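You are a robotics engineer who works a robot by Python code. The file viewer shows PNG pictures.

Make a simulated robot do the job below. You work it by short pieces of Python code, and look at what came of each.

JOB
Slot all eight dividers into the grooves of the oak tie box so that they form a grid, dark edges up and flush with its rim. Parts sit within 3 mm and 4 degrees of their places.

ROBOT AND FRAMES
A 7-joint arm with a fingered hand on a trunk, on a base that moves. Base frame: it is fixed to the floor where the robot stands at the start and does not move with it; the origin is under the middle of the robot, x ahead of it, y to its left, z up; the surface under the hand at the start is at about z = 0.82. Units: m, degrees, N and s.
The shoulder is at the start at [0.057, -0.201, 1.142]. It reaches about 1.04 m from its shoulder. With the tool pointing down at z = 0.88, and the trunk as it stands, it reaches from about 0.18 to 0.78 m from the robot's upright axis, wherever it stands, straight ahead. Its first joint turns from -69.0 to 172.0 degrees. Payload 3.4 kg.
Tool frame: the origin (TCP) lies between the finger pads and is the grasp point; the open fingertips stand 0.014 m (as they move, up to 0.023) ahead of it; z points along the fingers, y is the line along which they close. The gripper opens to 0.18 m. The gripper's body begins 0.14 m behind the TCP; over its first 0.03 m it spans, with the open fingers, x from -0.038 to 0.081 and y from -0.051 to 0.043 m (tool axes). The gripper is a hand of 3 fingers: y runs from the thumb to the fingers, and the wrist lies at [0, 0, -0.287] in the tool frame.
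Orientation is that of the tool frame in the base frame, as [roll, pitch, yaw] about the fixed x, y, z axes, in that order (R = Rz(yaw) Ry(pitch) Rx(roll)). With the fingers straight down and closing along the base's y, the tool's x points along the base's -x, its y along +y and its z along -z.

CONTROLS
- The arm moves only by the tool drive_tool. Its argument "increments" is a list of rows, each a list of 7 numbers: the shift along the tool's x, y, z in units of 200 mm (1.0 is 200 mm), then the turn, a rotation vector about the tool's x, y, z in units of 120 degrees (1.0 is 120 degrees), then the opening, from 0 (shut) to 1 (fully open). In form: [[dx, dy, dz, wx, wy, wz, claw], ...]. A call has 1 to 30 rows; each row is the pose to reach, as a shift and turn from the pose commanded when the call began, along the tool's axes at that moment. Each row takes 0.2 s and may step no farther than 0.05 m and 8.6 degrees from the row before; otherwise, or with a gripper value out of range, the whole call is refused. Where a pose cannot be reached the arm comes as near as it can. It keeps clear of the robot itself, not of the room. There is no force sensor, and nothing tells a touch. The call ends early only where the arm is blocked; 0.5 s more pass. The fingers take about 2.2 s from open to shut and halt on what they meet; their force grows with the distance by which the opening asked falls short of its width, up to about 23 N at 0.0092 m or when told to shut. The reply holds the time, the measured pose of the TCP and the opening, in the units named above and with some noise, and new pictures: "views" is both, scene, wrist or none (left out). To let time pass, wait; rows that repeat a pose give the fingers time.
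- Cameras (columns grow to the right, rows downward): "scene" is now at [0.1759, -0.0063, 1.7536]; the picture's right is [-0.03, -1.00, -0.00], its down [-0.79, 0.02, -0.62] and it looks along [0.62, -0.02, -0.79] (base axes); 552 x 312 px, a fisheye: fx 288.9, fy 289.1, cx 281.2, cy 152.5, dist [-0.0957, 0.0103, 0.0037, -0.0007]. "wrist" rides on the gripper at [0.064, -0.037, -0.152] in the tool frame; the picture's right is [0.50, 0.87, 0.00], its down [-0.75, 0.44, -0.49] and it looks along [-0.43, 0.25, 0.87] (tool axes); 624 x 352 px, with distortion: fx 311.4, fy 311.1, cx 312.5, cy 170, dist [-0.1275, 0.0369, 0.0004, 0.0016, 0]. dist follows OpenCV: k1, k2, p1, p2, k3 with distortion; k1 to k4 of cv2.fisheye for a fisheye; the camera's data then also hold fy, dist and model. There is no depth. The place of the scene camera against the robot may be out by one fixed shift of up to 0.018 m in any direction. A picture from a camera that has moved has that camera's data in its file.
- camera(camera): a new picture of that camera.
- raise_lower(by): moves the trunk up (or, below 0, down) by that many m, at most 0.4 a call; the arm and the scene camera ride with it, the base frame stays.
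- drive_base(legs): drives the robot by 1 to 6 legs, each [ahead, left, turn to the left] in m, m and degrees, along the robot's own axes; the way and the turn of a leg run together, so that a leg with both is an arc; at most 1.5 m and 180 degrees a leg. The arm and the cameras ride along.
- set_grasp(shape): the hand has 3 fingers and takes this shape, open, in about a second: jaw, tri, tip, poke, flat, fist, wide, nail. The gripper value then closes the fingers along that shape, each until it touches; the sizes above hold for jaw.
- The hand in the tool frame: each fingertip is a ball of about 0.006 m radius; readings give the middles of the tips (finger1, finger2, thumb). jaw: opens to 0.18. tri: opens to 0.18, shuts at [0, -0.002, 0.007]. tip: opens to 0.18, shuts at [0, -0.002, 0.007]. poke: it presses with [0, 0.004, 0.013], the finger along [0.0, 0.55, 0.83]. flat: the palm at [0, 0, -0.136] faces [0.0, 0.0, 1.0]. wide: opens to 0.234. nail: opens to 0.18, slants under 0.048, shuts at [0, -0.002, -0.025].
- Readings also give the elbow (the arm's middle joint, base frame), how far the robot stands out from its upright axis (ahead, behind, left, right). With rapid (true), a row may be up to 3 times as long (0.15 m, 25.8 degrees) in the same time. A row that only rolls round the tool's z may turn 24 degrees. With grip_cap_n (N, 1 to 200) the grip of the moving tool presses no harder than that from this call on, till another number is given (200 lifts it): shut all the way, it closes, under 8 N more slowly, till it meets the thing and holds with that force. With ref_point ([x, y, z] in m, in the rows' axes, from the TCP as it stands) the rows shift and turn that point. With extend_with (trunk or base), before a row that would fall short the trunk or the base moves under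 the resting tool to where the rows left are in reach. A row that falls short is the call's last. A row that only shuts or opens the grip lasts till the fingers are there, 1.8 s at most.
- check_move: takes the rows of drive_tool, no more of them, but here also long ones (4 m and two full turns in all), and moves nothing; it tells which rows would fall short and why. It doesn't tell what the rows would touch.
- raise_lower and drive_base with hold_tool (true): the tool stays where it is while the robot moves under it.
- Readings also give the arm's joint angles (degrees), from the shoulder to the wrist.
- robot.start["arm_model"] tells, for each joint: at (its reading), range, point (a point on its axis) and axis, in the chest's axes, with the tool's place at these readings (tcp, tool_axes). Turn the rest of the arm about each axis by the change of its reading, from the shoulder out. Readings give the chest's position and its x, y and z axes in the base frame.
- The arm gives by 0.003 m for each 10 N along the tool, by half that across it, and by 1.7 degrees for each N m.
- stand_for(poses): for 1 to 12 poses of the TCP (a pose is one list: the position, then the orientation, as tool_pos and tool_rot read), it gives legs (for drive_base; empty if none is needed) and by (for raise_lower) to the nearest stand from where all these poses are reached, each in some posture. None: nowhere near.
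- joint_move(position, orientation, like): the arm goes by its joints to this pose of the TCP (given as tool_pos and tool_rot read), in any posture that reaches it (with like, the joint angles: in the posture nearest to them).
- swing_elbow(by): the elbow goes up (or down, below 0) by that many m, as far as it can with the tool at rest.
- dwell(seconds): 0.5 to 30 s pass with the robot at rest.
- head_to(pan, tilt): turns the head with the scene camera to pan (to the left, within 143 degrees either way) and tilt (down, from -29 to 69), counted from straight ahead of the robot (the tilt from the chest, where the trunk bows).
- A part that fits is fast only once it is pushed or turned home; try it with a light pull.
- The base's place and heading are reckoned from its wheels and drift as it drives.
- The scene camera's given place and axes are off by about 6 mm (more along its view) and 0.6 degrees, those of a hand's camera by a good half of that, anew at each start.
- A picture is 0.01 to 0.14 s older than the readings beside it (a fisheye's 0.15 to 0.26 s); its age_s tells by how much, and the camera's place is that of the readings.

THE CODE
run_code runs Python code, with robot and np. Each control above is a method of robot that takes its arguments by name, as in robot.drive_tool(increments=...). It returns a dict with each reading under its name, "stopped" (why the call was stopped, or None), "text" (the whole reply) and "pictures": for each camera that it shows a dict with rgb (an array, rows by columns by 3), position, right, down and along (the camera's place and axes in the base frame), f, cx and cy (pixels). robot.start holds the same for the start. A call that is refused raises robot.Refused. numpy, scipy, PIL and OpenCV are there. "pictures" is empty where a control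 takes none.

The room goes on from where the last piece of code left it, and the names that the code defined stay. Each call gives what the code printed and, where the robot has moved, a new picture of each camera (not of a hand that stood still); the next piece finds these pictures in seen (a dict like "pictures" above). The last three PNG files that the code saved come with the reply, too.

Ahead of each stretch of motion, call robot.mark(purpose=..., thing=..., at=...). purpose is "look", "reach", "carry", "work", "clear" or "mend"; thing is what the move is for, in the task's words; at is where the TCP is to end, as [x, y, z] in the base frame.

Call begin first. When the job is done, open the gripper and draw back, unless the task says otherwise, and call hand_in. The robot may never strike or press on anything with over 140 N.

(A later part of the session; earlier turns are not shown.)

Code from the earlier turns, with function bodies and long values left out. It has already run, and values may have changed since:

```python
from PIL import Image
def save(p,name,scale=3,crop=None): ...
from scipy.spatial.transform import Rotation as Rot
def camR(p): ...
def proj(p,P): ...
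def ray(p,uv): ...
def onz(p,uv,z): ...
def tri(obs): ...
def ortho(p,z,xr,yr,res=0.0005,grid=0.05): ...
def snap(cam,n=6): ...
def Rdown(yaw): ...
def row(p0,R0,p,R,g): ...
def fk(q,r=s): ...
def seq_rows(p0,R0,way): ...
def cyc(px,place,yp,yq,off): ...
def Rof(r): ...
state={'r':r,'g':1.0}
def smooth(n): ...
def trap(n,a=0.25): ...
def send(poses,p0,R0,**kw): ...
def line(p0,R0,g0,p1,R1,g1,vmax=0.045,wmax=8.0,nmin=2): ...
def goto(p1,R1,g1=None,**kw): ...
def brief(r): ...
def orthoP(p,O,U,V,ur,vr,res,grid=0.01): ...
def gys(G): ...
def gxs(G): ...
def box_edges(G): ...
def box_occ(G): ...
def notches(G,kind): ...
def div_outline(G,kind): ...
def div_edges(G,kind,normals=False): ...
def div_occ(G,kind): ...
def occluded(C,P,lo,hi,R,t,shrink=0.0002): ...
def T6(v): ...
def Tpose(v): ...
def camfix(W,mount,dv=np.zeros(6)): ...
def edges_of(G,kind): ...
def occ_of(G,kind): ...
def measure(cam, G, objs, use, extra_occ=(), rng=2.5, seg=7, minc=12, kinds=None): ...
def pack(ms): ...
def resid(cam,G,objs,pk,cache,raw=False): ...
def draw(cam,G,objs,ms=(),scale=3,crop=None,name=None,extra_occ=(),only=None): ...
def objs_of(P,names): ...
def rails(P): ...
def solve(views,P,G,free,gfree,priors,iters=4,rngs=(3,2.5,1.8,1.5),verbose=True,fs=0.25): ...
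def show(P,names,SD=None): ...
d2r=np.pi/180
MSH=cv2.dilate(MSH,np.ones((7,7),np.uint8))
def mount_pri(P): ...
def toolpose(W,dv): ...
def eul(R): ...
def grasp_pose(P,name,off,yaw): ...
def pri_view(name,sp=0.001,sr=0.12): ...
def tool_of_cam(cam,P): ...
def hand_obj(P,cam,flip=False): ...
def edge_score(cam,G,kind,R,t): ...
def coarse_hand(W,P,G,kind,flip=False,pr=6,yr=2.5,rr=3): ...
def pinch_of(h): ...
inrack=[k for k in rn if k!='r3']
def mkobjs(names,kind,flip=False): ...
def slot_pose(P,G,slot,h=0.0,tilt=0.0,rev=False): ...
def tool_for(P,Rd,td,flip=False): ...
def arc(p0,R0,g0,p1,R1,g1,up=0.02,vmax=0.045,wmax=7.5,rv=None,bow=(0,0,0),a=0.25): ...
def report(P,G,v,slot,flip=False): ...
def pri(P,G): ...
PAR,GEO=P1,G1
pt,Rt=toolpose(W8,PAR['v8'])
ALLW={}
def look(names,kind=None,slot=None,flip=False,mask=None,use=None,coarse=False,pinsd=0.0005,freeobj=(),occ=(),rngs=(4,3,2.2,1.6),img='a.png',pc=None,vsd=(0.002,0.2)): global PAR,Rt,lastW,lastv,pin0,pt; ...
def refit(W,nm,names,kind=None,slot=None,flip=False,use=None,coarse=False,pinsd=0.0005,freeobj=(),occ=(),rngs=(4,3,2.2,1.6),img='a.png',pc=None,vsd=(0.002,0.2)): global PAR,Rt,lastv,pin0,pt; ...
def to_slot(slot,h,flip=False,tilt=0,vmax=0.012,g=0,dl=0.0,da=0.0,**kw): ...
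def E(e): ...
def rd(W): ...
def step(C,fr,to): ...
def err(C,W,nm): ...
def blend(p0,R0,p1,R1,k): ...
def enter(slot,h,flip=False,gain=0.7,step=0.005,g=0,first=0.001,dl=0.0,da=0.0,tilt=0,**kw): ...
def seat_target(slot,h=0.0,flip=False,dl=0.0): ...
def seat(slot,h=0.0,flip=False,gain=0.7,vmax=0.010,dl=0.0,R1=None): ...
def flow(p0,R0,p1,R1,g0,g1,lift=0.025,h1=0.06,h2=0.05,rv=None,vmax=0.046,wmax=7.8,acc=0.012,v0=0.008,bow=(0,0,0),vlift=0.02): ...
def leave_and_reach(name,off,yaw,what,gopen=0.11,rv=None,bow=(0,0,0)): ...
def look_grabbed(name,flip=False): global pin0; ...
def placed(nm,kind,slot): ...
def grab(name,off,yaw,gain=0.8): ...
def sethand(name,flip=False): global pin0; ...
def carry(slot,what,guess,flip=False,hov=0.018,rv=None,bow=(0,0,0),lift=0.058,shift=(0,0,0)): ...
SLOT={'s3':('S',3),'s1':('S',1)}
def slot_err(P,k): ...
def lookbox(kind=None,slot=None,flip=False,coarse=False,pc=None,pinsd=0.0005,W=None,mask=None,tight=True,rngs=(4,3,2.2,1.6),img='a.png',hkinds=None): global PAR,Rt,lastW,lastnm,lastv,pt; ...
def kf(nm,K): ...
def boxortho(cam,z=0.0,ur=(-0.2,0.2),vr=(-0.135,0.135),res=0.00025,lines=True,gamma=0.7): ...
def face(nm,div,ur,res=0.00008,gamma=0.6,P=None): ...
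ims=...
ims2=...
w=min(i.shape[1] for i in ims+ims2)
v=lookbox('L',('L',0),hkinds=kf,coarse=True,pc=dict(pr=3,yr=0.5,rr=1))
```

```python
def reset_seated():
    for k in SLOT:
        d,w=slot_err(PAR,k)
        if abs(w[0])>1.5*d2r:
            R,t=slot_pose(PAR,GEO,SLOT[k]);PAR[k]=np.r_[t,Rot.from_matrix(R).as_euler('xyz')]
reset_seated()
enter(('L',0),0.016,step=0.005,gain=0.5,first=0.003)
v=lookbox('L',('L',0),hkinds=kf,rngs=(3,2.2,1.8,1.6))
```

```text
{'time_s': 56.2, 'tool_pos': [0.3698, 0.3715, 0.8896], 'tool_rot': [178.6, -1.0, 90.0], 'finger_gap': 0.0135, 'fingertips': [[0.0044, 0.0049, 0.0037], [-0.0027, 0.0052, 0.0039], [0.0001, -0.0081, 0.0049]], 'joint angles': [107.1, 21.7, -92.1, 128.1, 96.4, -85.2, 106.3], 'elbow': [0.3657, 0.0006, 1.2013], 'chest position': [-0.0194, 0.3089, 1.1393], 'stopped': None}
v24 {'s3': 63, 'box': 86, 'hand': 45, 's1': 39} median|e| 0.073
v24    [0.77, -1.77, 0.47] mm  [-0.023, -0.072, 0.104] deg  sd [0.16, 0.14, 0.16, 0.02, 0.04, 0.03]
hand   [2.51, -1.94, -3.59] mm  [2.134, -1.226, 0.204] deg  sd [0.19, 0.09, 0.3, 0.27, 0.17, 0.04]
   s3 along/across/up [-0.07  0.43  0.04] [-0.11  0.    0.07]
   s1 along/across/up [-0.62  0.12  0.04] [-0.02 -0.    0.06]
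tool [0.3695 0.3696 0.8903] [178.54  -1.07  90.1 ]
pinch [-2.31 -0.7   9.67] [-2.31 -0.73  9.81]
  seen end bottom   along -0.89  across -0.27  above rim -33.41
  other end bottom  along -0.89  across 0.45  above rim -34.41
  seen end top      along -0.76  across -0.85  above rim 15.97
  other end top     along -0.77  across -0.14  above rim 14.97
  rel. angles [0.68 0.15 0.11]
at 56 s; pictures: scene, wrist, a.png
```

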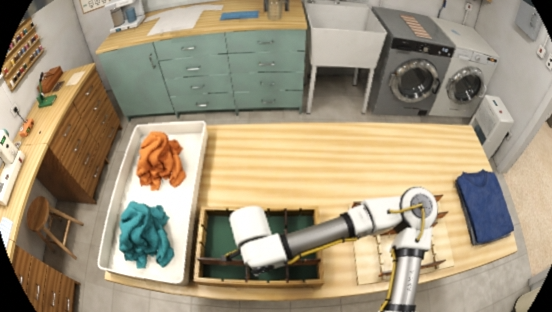

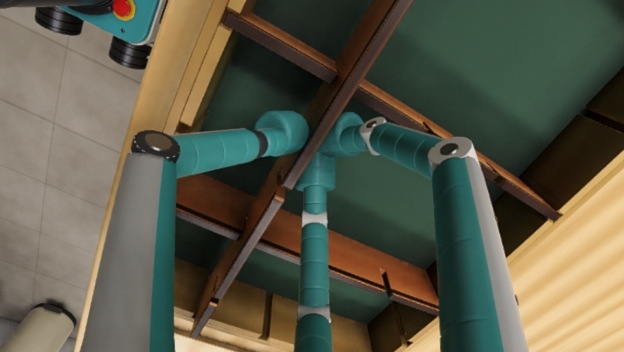

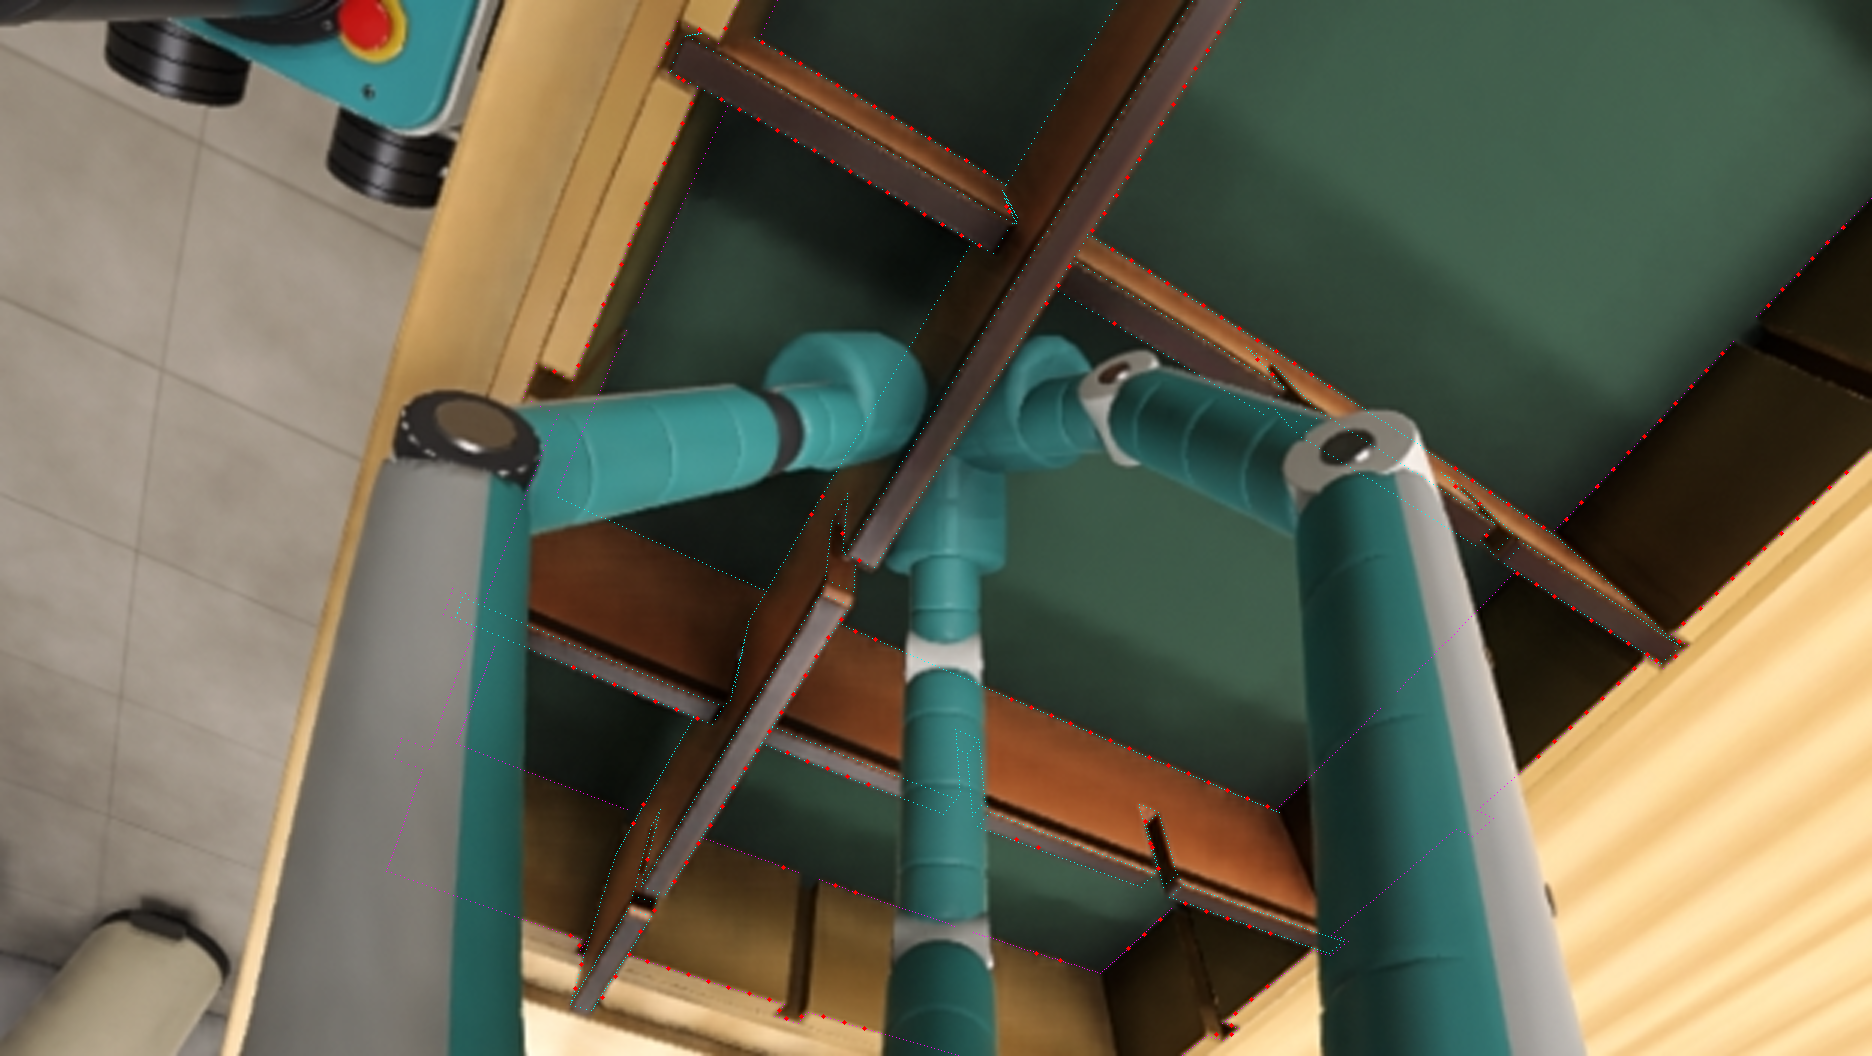

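```python
seat(('L',0),0.0,gain=0.6)
v=lookbox('L',('L',0),hkinds=kf,rngs=(3,2.2,1.8,1.6))
save(lastW,'b.png',8,(220,50,440,230))
```

```text
move [ -0.2   0.5 -15.5]
{'time_s': 57.2, 'tool_pos': [0.3686, 0.371, 0.8757], 'tool_rot': [178.6, -1.1, 90.0], 'finger_gap': 0.0135, 'fingertips': [[0.0044, 0.0049, 0.0037], [-0.0027, 0.0052, 0.0039], [0.0001, -0.0081, 0.0049]], 'joint angles': [105.8, 21.7, -93.5, 128.4, 94.1, -84.5, 106.7], 'elbow': [0.3638, 0.0025, 1.1908], 'chest position': [-0.0193, 0.3089, 1.1393], 'stopped': None}
v25 {'s3': 67, 'box': 71, 'hand': 37, 's1': 39} median|e| 0.063
v25    [1.43, -2.0, -0.03] mm  [0.075, -0.122, 0.112] deg  sd [0.17, 0.17, 0.18, 0.03, 0.05, 0.03]
hand   [2.63, -1.9, -3.64] mm  [1.911, -1.385, 0.478] deg  sd [0.19, 0.1, 0.31, 2.37, 0.09, 0.03]
   s3 along/across/up [-0.02  0.3   0.03] [0.09 0.   0.09]
   s1 along/across/up [-0.56  0.09  0.04] [ 0.16 -0.    0.04]
tool [0.3694 0.3698 0.8749] [178.53  -1.08  90.05]
pinch [-2.4  -0.76  9.74] [-2.31 -0.73  9.81]
  seen end bottom   along -0.65  across 0.77  above rim -48.26
  other end bottom  along -0.66  across -0.73  above rim -50.24
  seen end top      along -0.40  across 0.38  above rim 1.12
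  other end top     along -0.41  across -1.12  above rim -0.86
  rel. angles [ 0.45  0.3  -0.22]
at 57 s; pictures: scene, wrist, a.png, b.png
```

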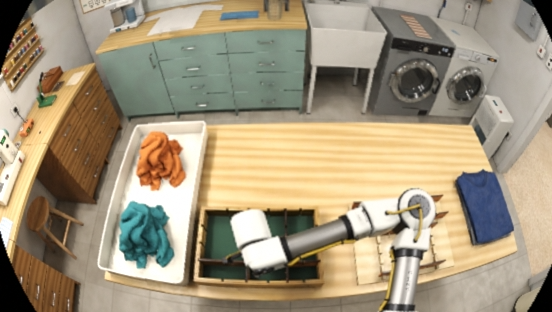

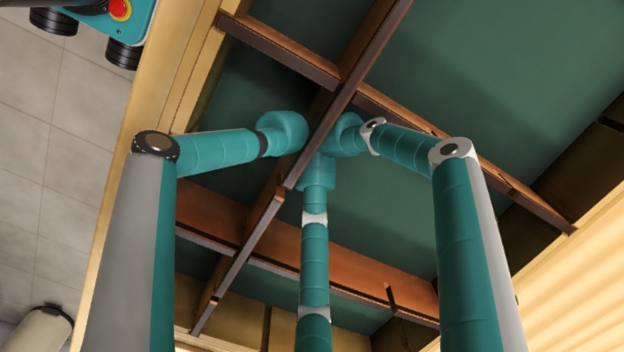

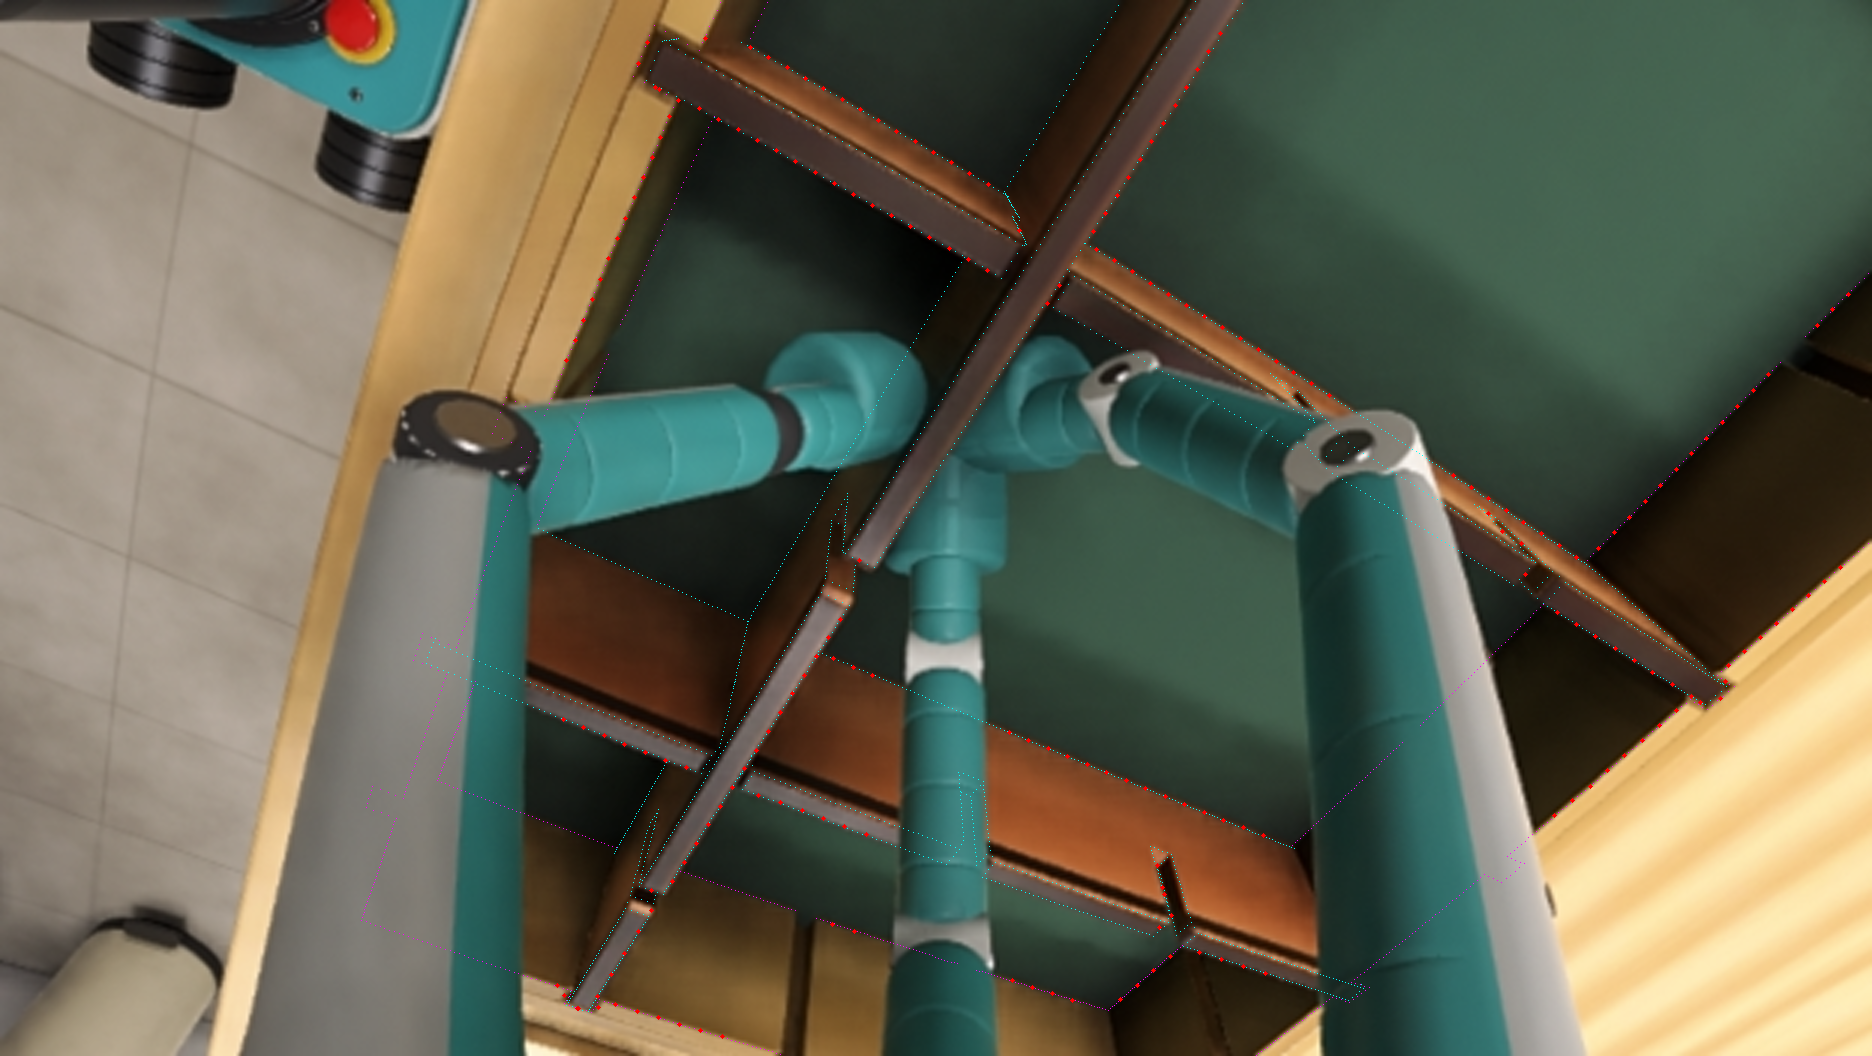

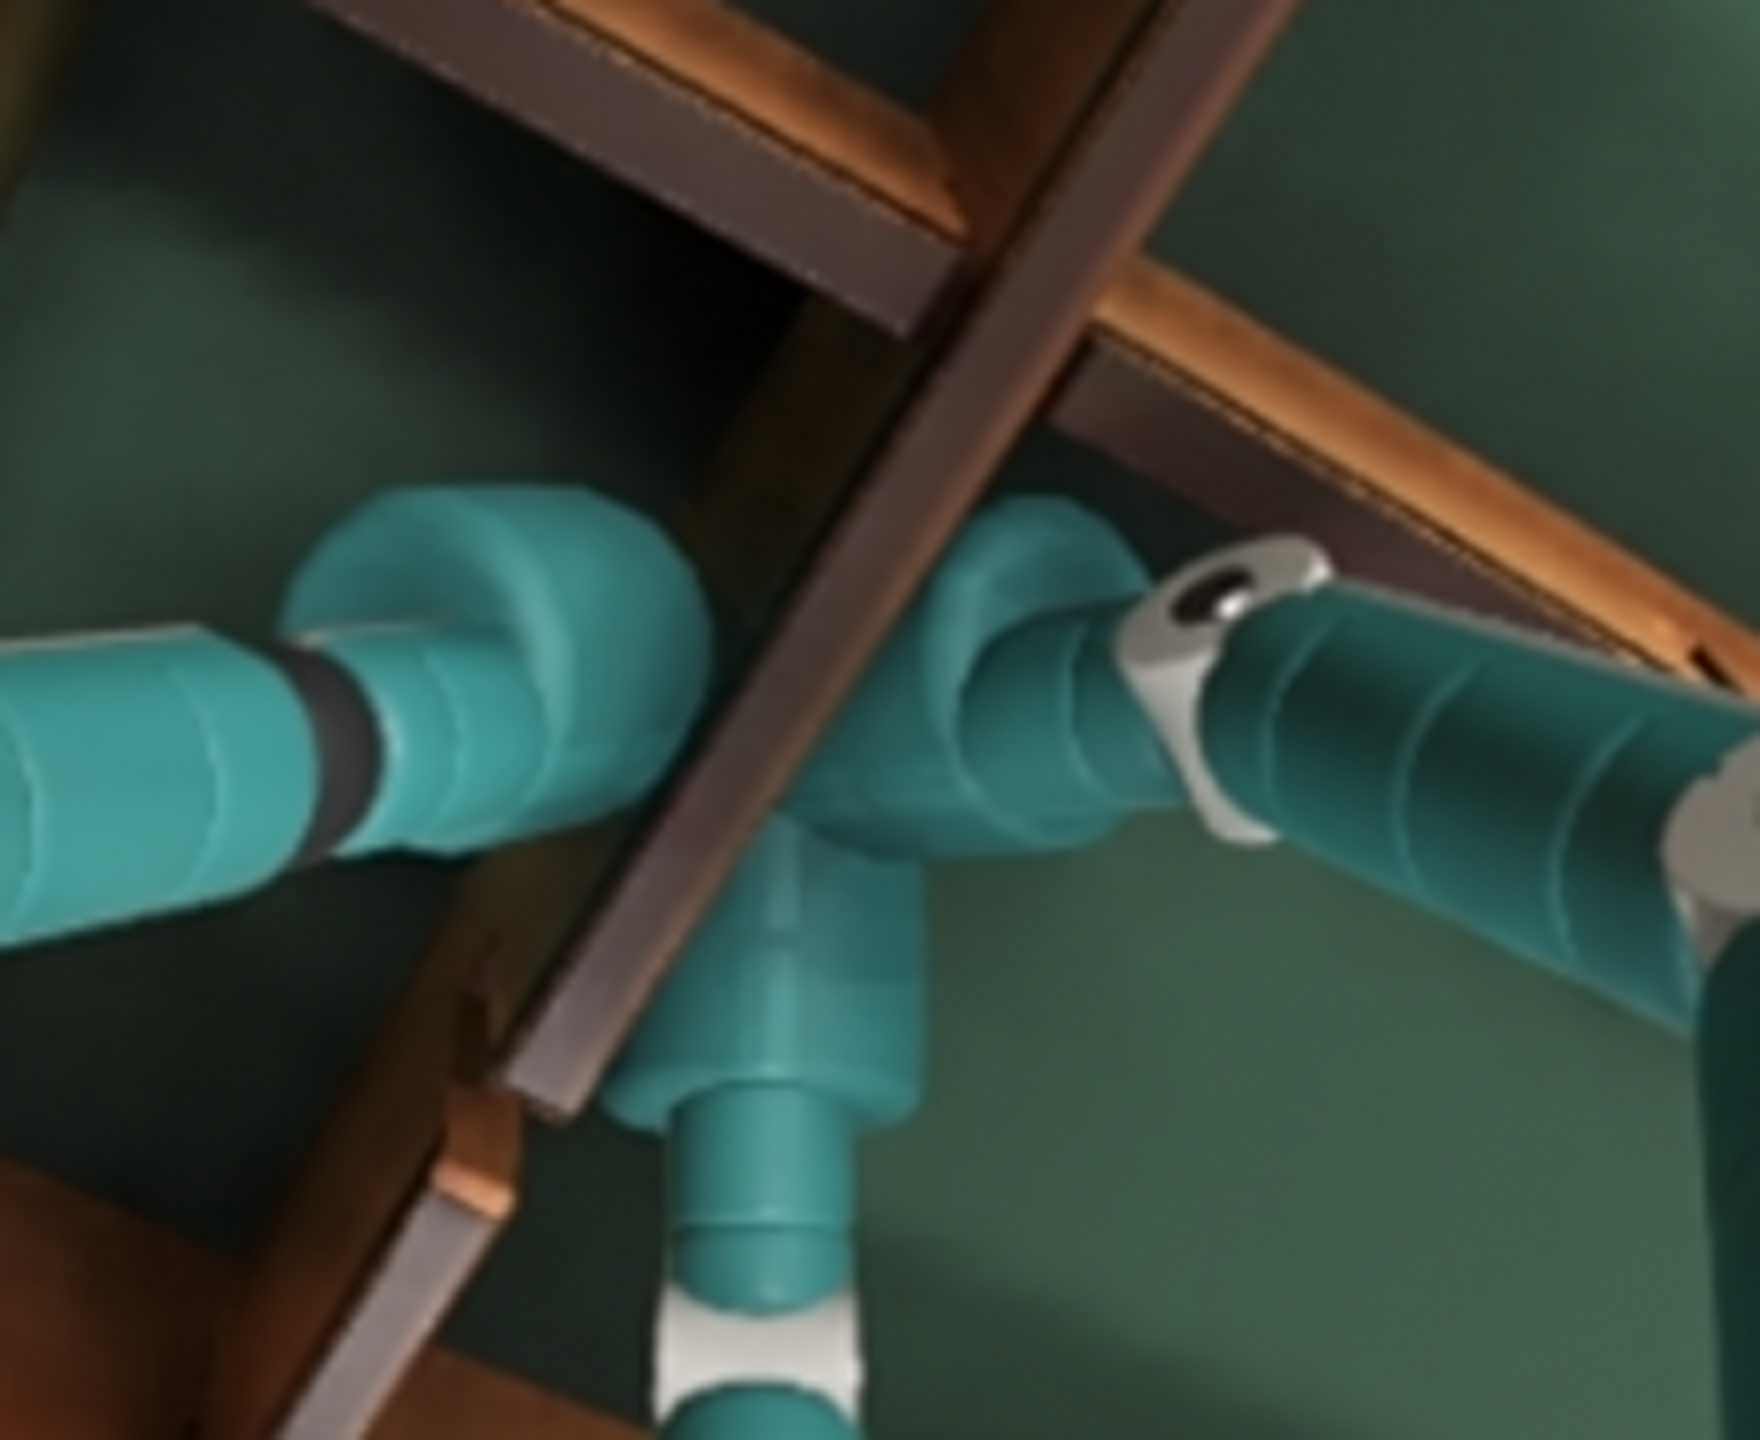

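```python
def leave_and_reach(name,off,yaw,what,gopen=0.085,rv=None,bow=(0,0,0)):
    global Wrel
    robot.mark(purpose="clear",thing="divider just seated",at=[float(x) for x in pt+[0,0,0.03]])
    r=robot.drive_tool(increments=[[0,0,0,0,0,0,gopen]]);state['r']=r;state['g']=gopen;print('released',r['finger_gap'],r['fingertips'])
    Wrel,_=snap('wrist',2);save(Wrel,'b.png',8,(220,50,440,230))
    pg,Rg=grasp_pose(PAR,name,off,yaw)
    robot.mark(purpose="reach",thing=what,at=[float(x) for x in pg])
    if isinstance(rv,str):
        sg=1 if rv=='cw' else -1
        rv=Rot.from_matrix(Rt.T@Rg).as_rotvec()
        if rv[2]*sg<0: rv=rv-2*np.pi*rv/np.linalg.norm(rv)
    path=flow(pt,Rt,pg+[0,0,0.035],Rg,gopen,0.14,rv=rv,bow=bow)
    c=robot.check_move(increments=[row(pt,Rt,*q) for q in path])['text'];print(len(path),c.split('\n')[0])
    assert 'every row' in c
    r=send(path,pt,Rt);brief(r)
placed('l0','L',('L',0));SLOT['l0']=('L',0)
leave_and_reach('r5',-0.004,90.12,"second long divider")
v=look(inrack,mask=MSH,occ=rails(PAR))
Rd,td=Tpose(PAR['r5']); print(Rt.T@(td-pt), eul(Rt.T@Rd))
```

```text
released 0.016 [[0.0061, 0.0065, 0.0055], [-0.0054, 0.0064, 0.0058], [-0.0005, -0.011, 0.0046]]
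16 every row is in reach
{'time_s': 61.9, 'tool_pos': [0.4959, -0.1496, 0.9061], 'tool_rot': [-179.6, 0.0, 89.6], 'finger_gap': 0.0223, 'fingertips': [[0.0158, 0.009, 0.0068], [-0.0149, 0.0084, 0.0067], [0.0009, -0.0179, 0.0063]], 'joint angles': [103.1, 72.8, -89.4, 104.2, 93.2, -96.0, 32.2], 'elbow': [0.143, -0.248, 1.1612], 'chest position': [-0.0207, 0.3045, 1.1455], 'stopped': None}
v26 {'r5': 66, 'r7': 70, 'r0': 21, 'r4': 41, 'r6': 38} median|e| 0.099
v26    [1.84, -0.66, -0.29] mm  [0.012, -0.028, 0.021] deg  sd [0.06, 0.11, 0.05, 0.02, 0.02, 0.01]
tool [ 0.4958 -0.1498  0.9064] [-1.7967e+02 -2.0000e-02  8.9680e+01]
[ 0.00330646 -0.00094728  0.03062772] [ 1.7966e+02 -2.0000e-02 -4.5000e-01]
at 62 s; pictures: scene, wrist, b.png, a.png
```

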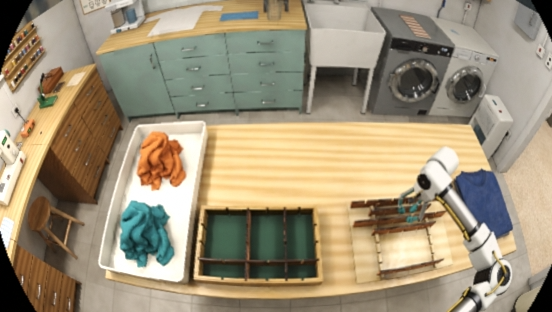

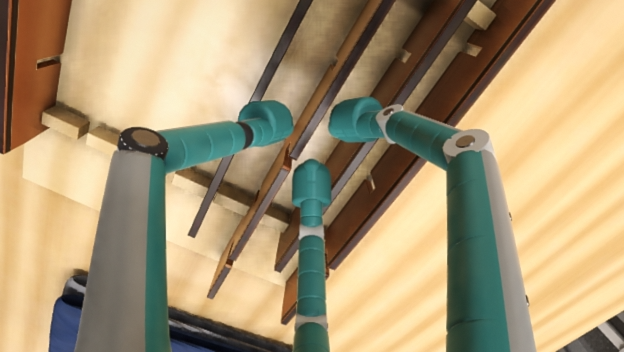

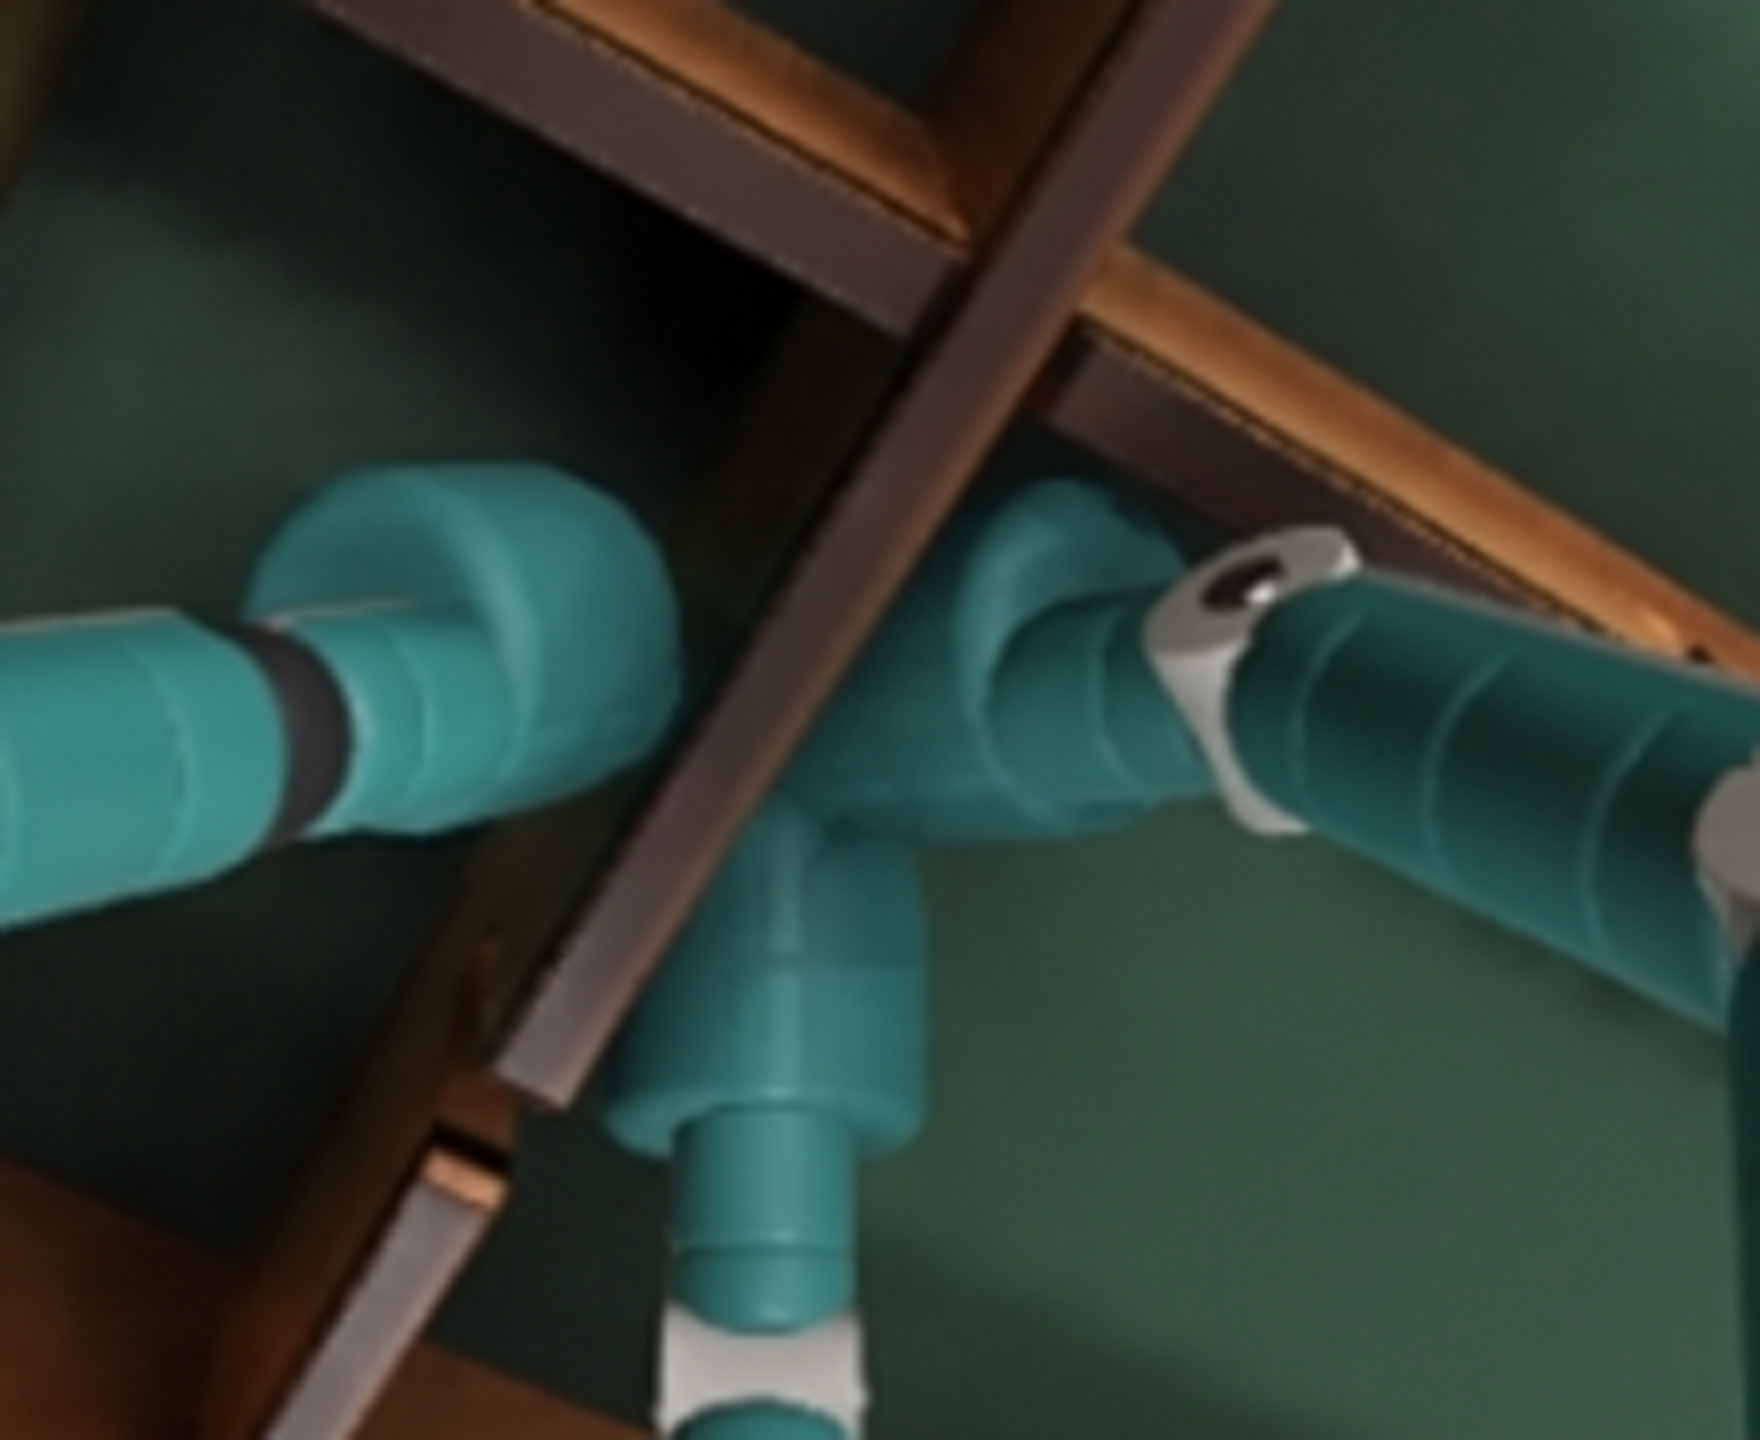

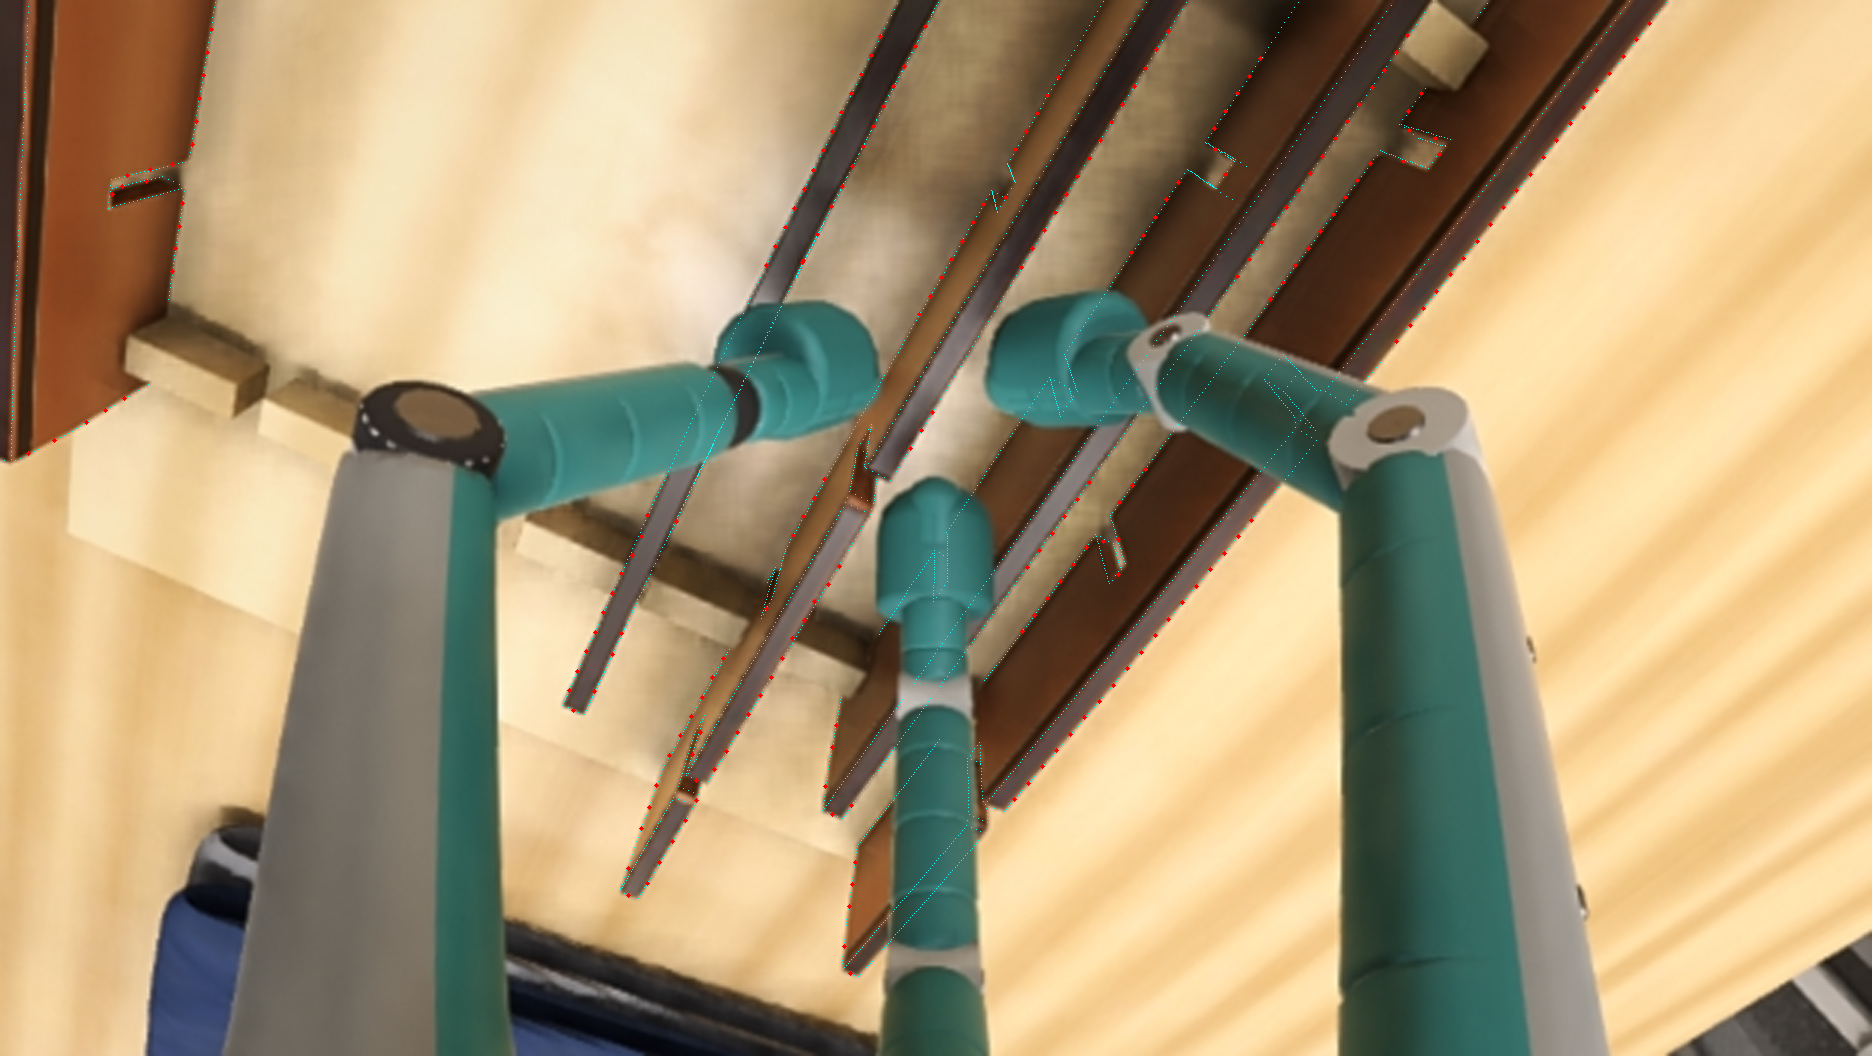

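```python
GY=-0.003
def grab(name,off,yaw,gain=0.8):
    pg,Rg=grasp_pose(PAR,name,off,yaw)
    pa,Ra=blend(pt,Rt,np.r_[pg[:2],pt[2]],Rg,gain);dz=pg[2]-pt[2]
    path=[(pa+[0,0,dz*u],Ra,0.125) for u in (0.2,0.5,0.8,1.0)]
    path+=[(path[-1][0],Ra,0.07),(path[-1][0],Ra,0.0),(path[-1][0],Ra,0.0),(path[-1][0],Ra,0.0)]
    r=send(path,pt,Rt);brief(r)
grab('r5',-0.004,90.12)
look_grabbed('r5')
```

```text
{'time_s': 64.5, 'tool_pos': [0.4959, -0.1499, 0.8711], 'tool_rot': [-179.6, 0.0, 90.1], 'finger_gap': 0.0141, 'fingertips': [[0.0042, 0.0059, 0.004], [-0.004, 0.0047, 0.0047], [0.0002, -0.0082, 0.0046]], 'joint angles': [101.3, 72.9, -92.5, 104.3, 91.5, -91.6, 31.5], 'elbow': [0.1457, -0.2456, 1.155], 'chest position': [-0.0207, 0.3044, 1.1456], 'stopped': None}
v27 {'r5': 69, 'r7': 84, 'r0': 15, 'r4': 50, 'r6': 57} median|e| 0.093
v27    [0.84, 0.3, -0.06] mm  [0.024, 0.057, 0.114] deg  sd [0.04, 0.11, 0.04, 0.02, 0.01, 0.01]
r5     [494.85, -146.83, 876.68] mm  [0.504, 0.364, 90.244] deg  sd [0.13, 0.29, 0.51, 0.08, 0.13, 0.03]
tool [ 0.4974 -0.1497  0.8717] [-1.7962e+02 -5.0000e-02  9.0180e+01]
hand   [2.89, -2.54, -4.1] mm  [0.127, -0.414, -0.06] deg
at 64 s; pictures: scene, wrist, a.png
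```

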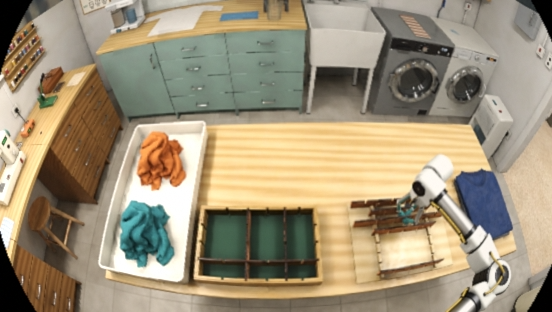

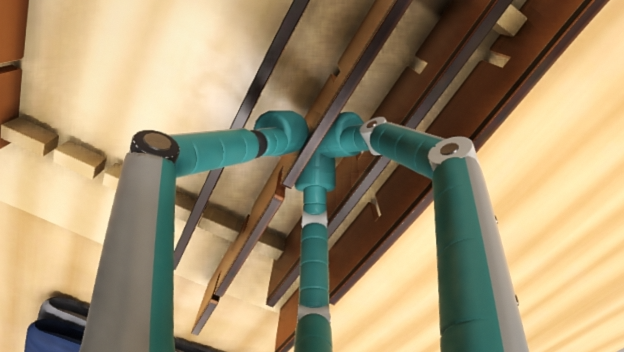

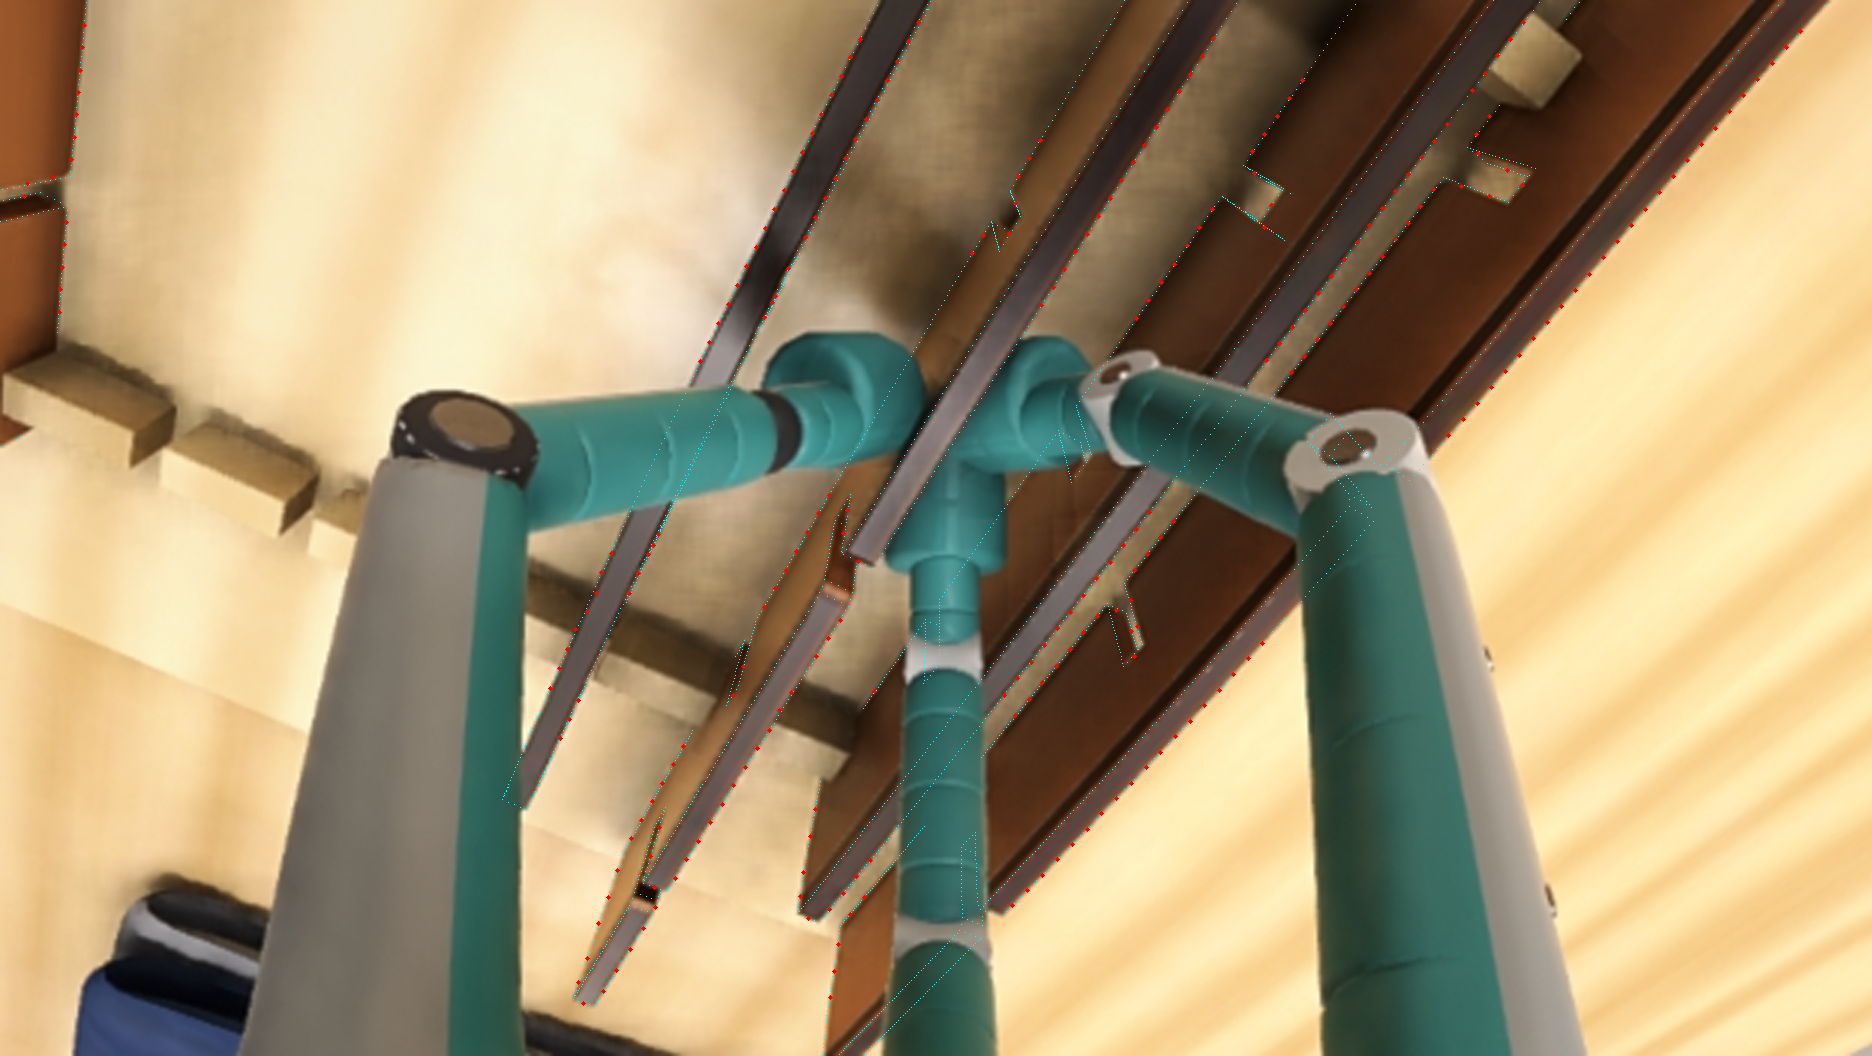

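```python
carry(('L',1),"second long divider",[0.5,-0.7,0.0],hov=0.018)
inrack.remove('r5')
v=lookbox('L',('L',1),coarse=True,pc=dict(pr=3,yr=3.5,rr=2),pinsd=0.001,hkinds=kf,tight=False)
```

```text
18 every row is in reach
{'time_s': 68.5, 'tool_pos': [0.4298, 0.3684, 0.9407], 'tool_rot': [179.2, -0.4, 89.7], 'finger_gap': 0.014, 'fingertips': [[0.0042, 0.0059, 0.004], [-0.0032, 0.0046, 0.0043], [0.0002, -0.0082, 0.0046]], 'joint angles': [109.9, 20.7, -89.4, 116.1, 102.1, -89.1, 96.0], 'elbow': [0.3592, 0.0046, 1.2265], 'chest position': [-0.0205, 0.3092, 1.1442], 'stopped': None}
coarse [-1.   -1.   -0.25]
v28 {'l0': 22, 's3': 44, 'box': 118, 'hand': 56, 's1': 26} median|e| 0.069
v28    [0.88, -1.6, 0.62] mm  [0.007, -0.022, 0.022] deg  sd [0.27, 0.15, 0.07, 0.02, 0.05, 0.02]
hand   [3.07, -2.44, -3.65] mm  [-0.072, -1.194, -0.066] deg  sd [0.24, 0.12, 0.44, 0.1, 0.11, 0.03]
   s3 along/across/up [0.22 0.18 0.38] [ 0.12 -0.61  0.1 ]
   s1 along/across/up [-0.    0.04 -0.12] [ 0.38 -0.28  0.03]
   l0 along/across/up [ 0.45  0.31 -0.77] [ 0.49 -0.36  0.02]
tool [0.4297 0.3682 0.9414] [179.31  -0.47  89.73]
pinch [-2.86 -0.58  9.71] [-2.82  0.   10.13]
  seen end bottom   along -1.88  across 0.70  above rim 19.67
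  other end bottom  along -1.91  across 0.87  above rim 14.79
  seen end top      along -1.26  across 1.36  above rim 69.04
  other end top     along -1.29  across 1.52  above rim 64.17
  rel. angles [-0.76  0.73  0.02]
at 69 s; pictures: scene, wrist, a.png
```

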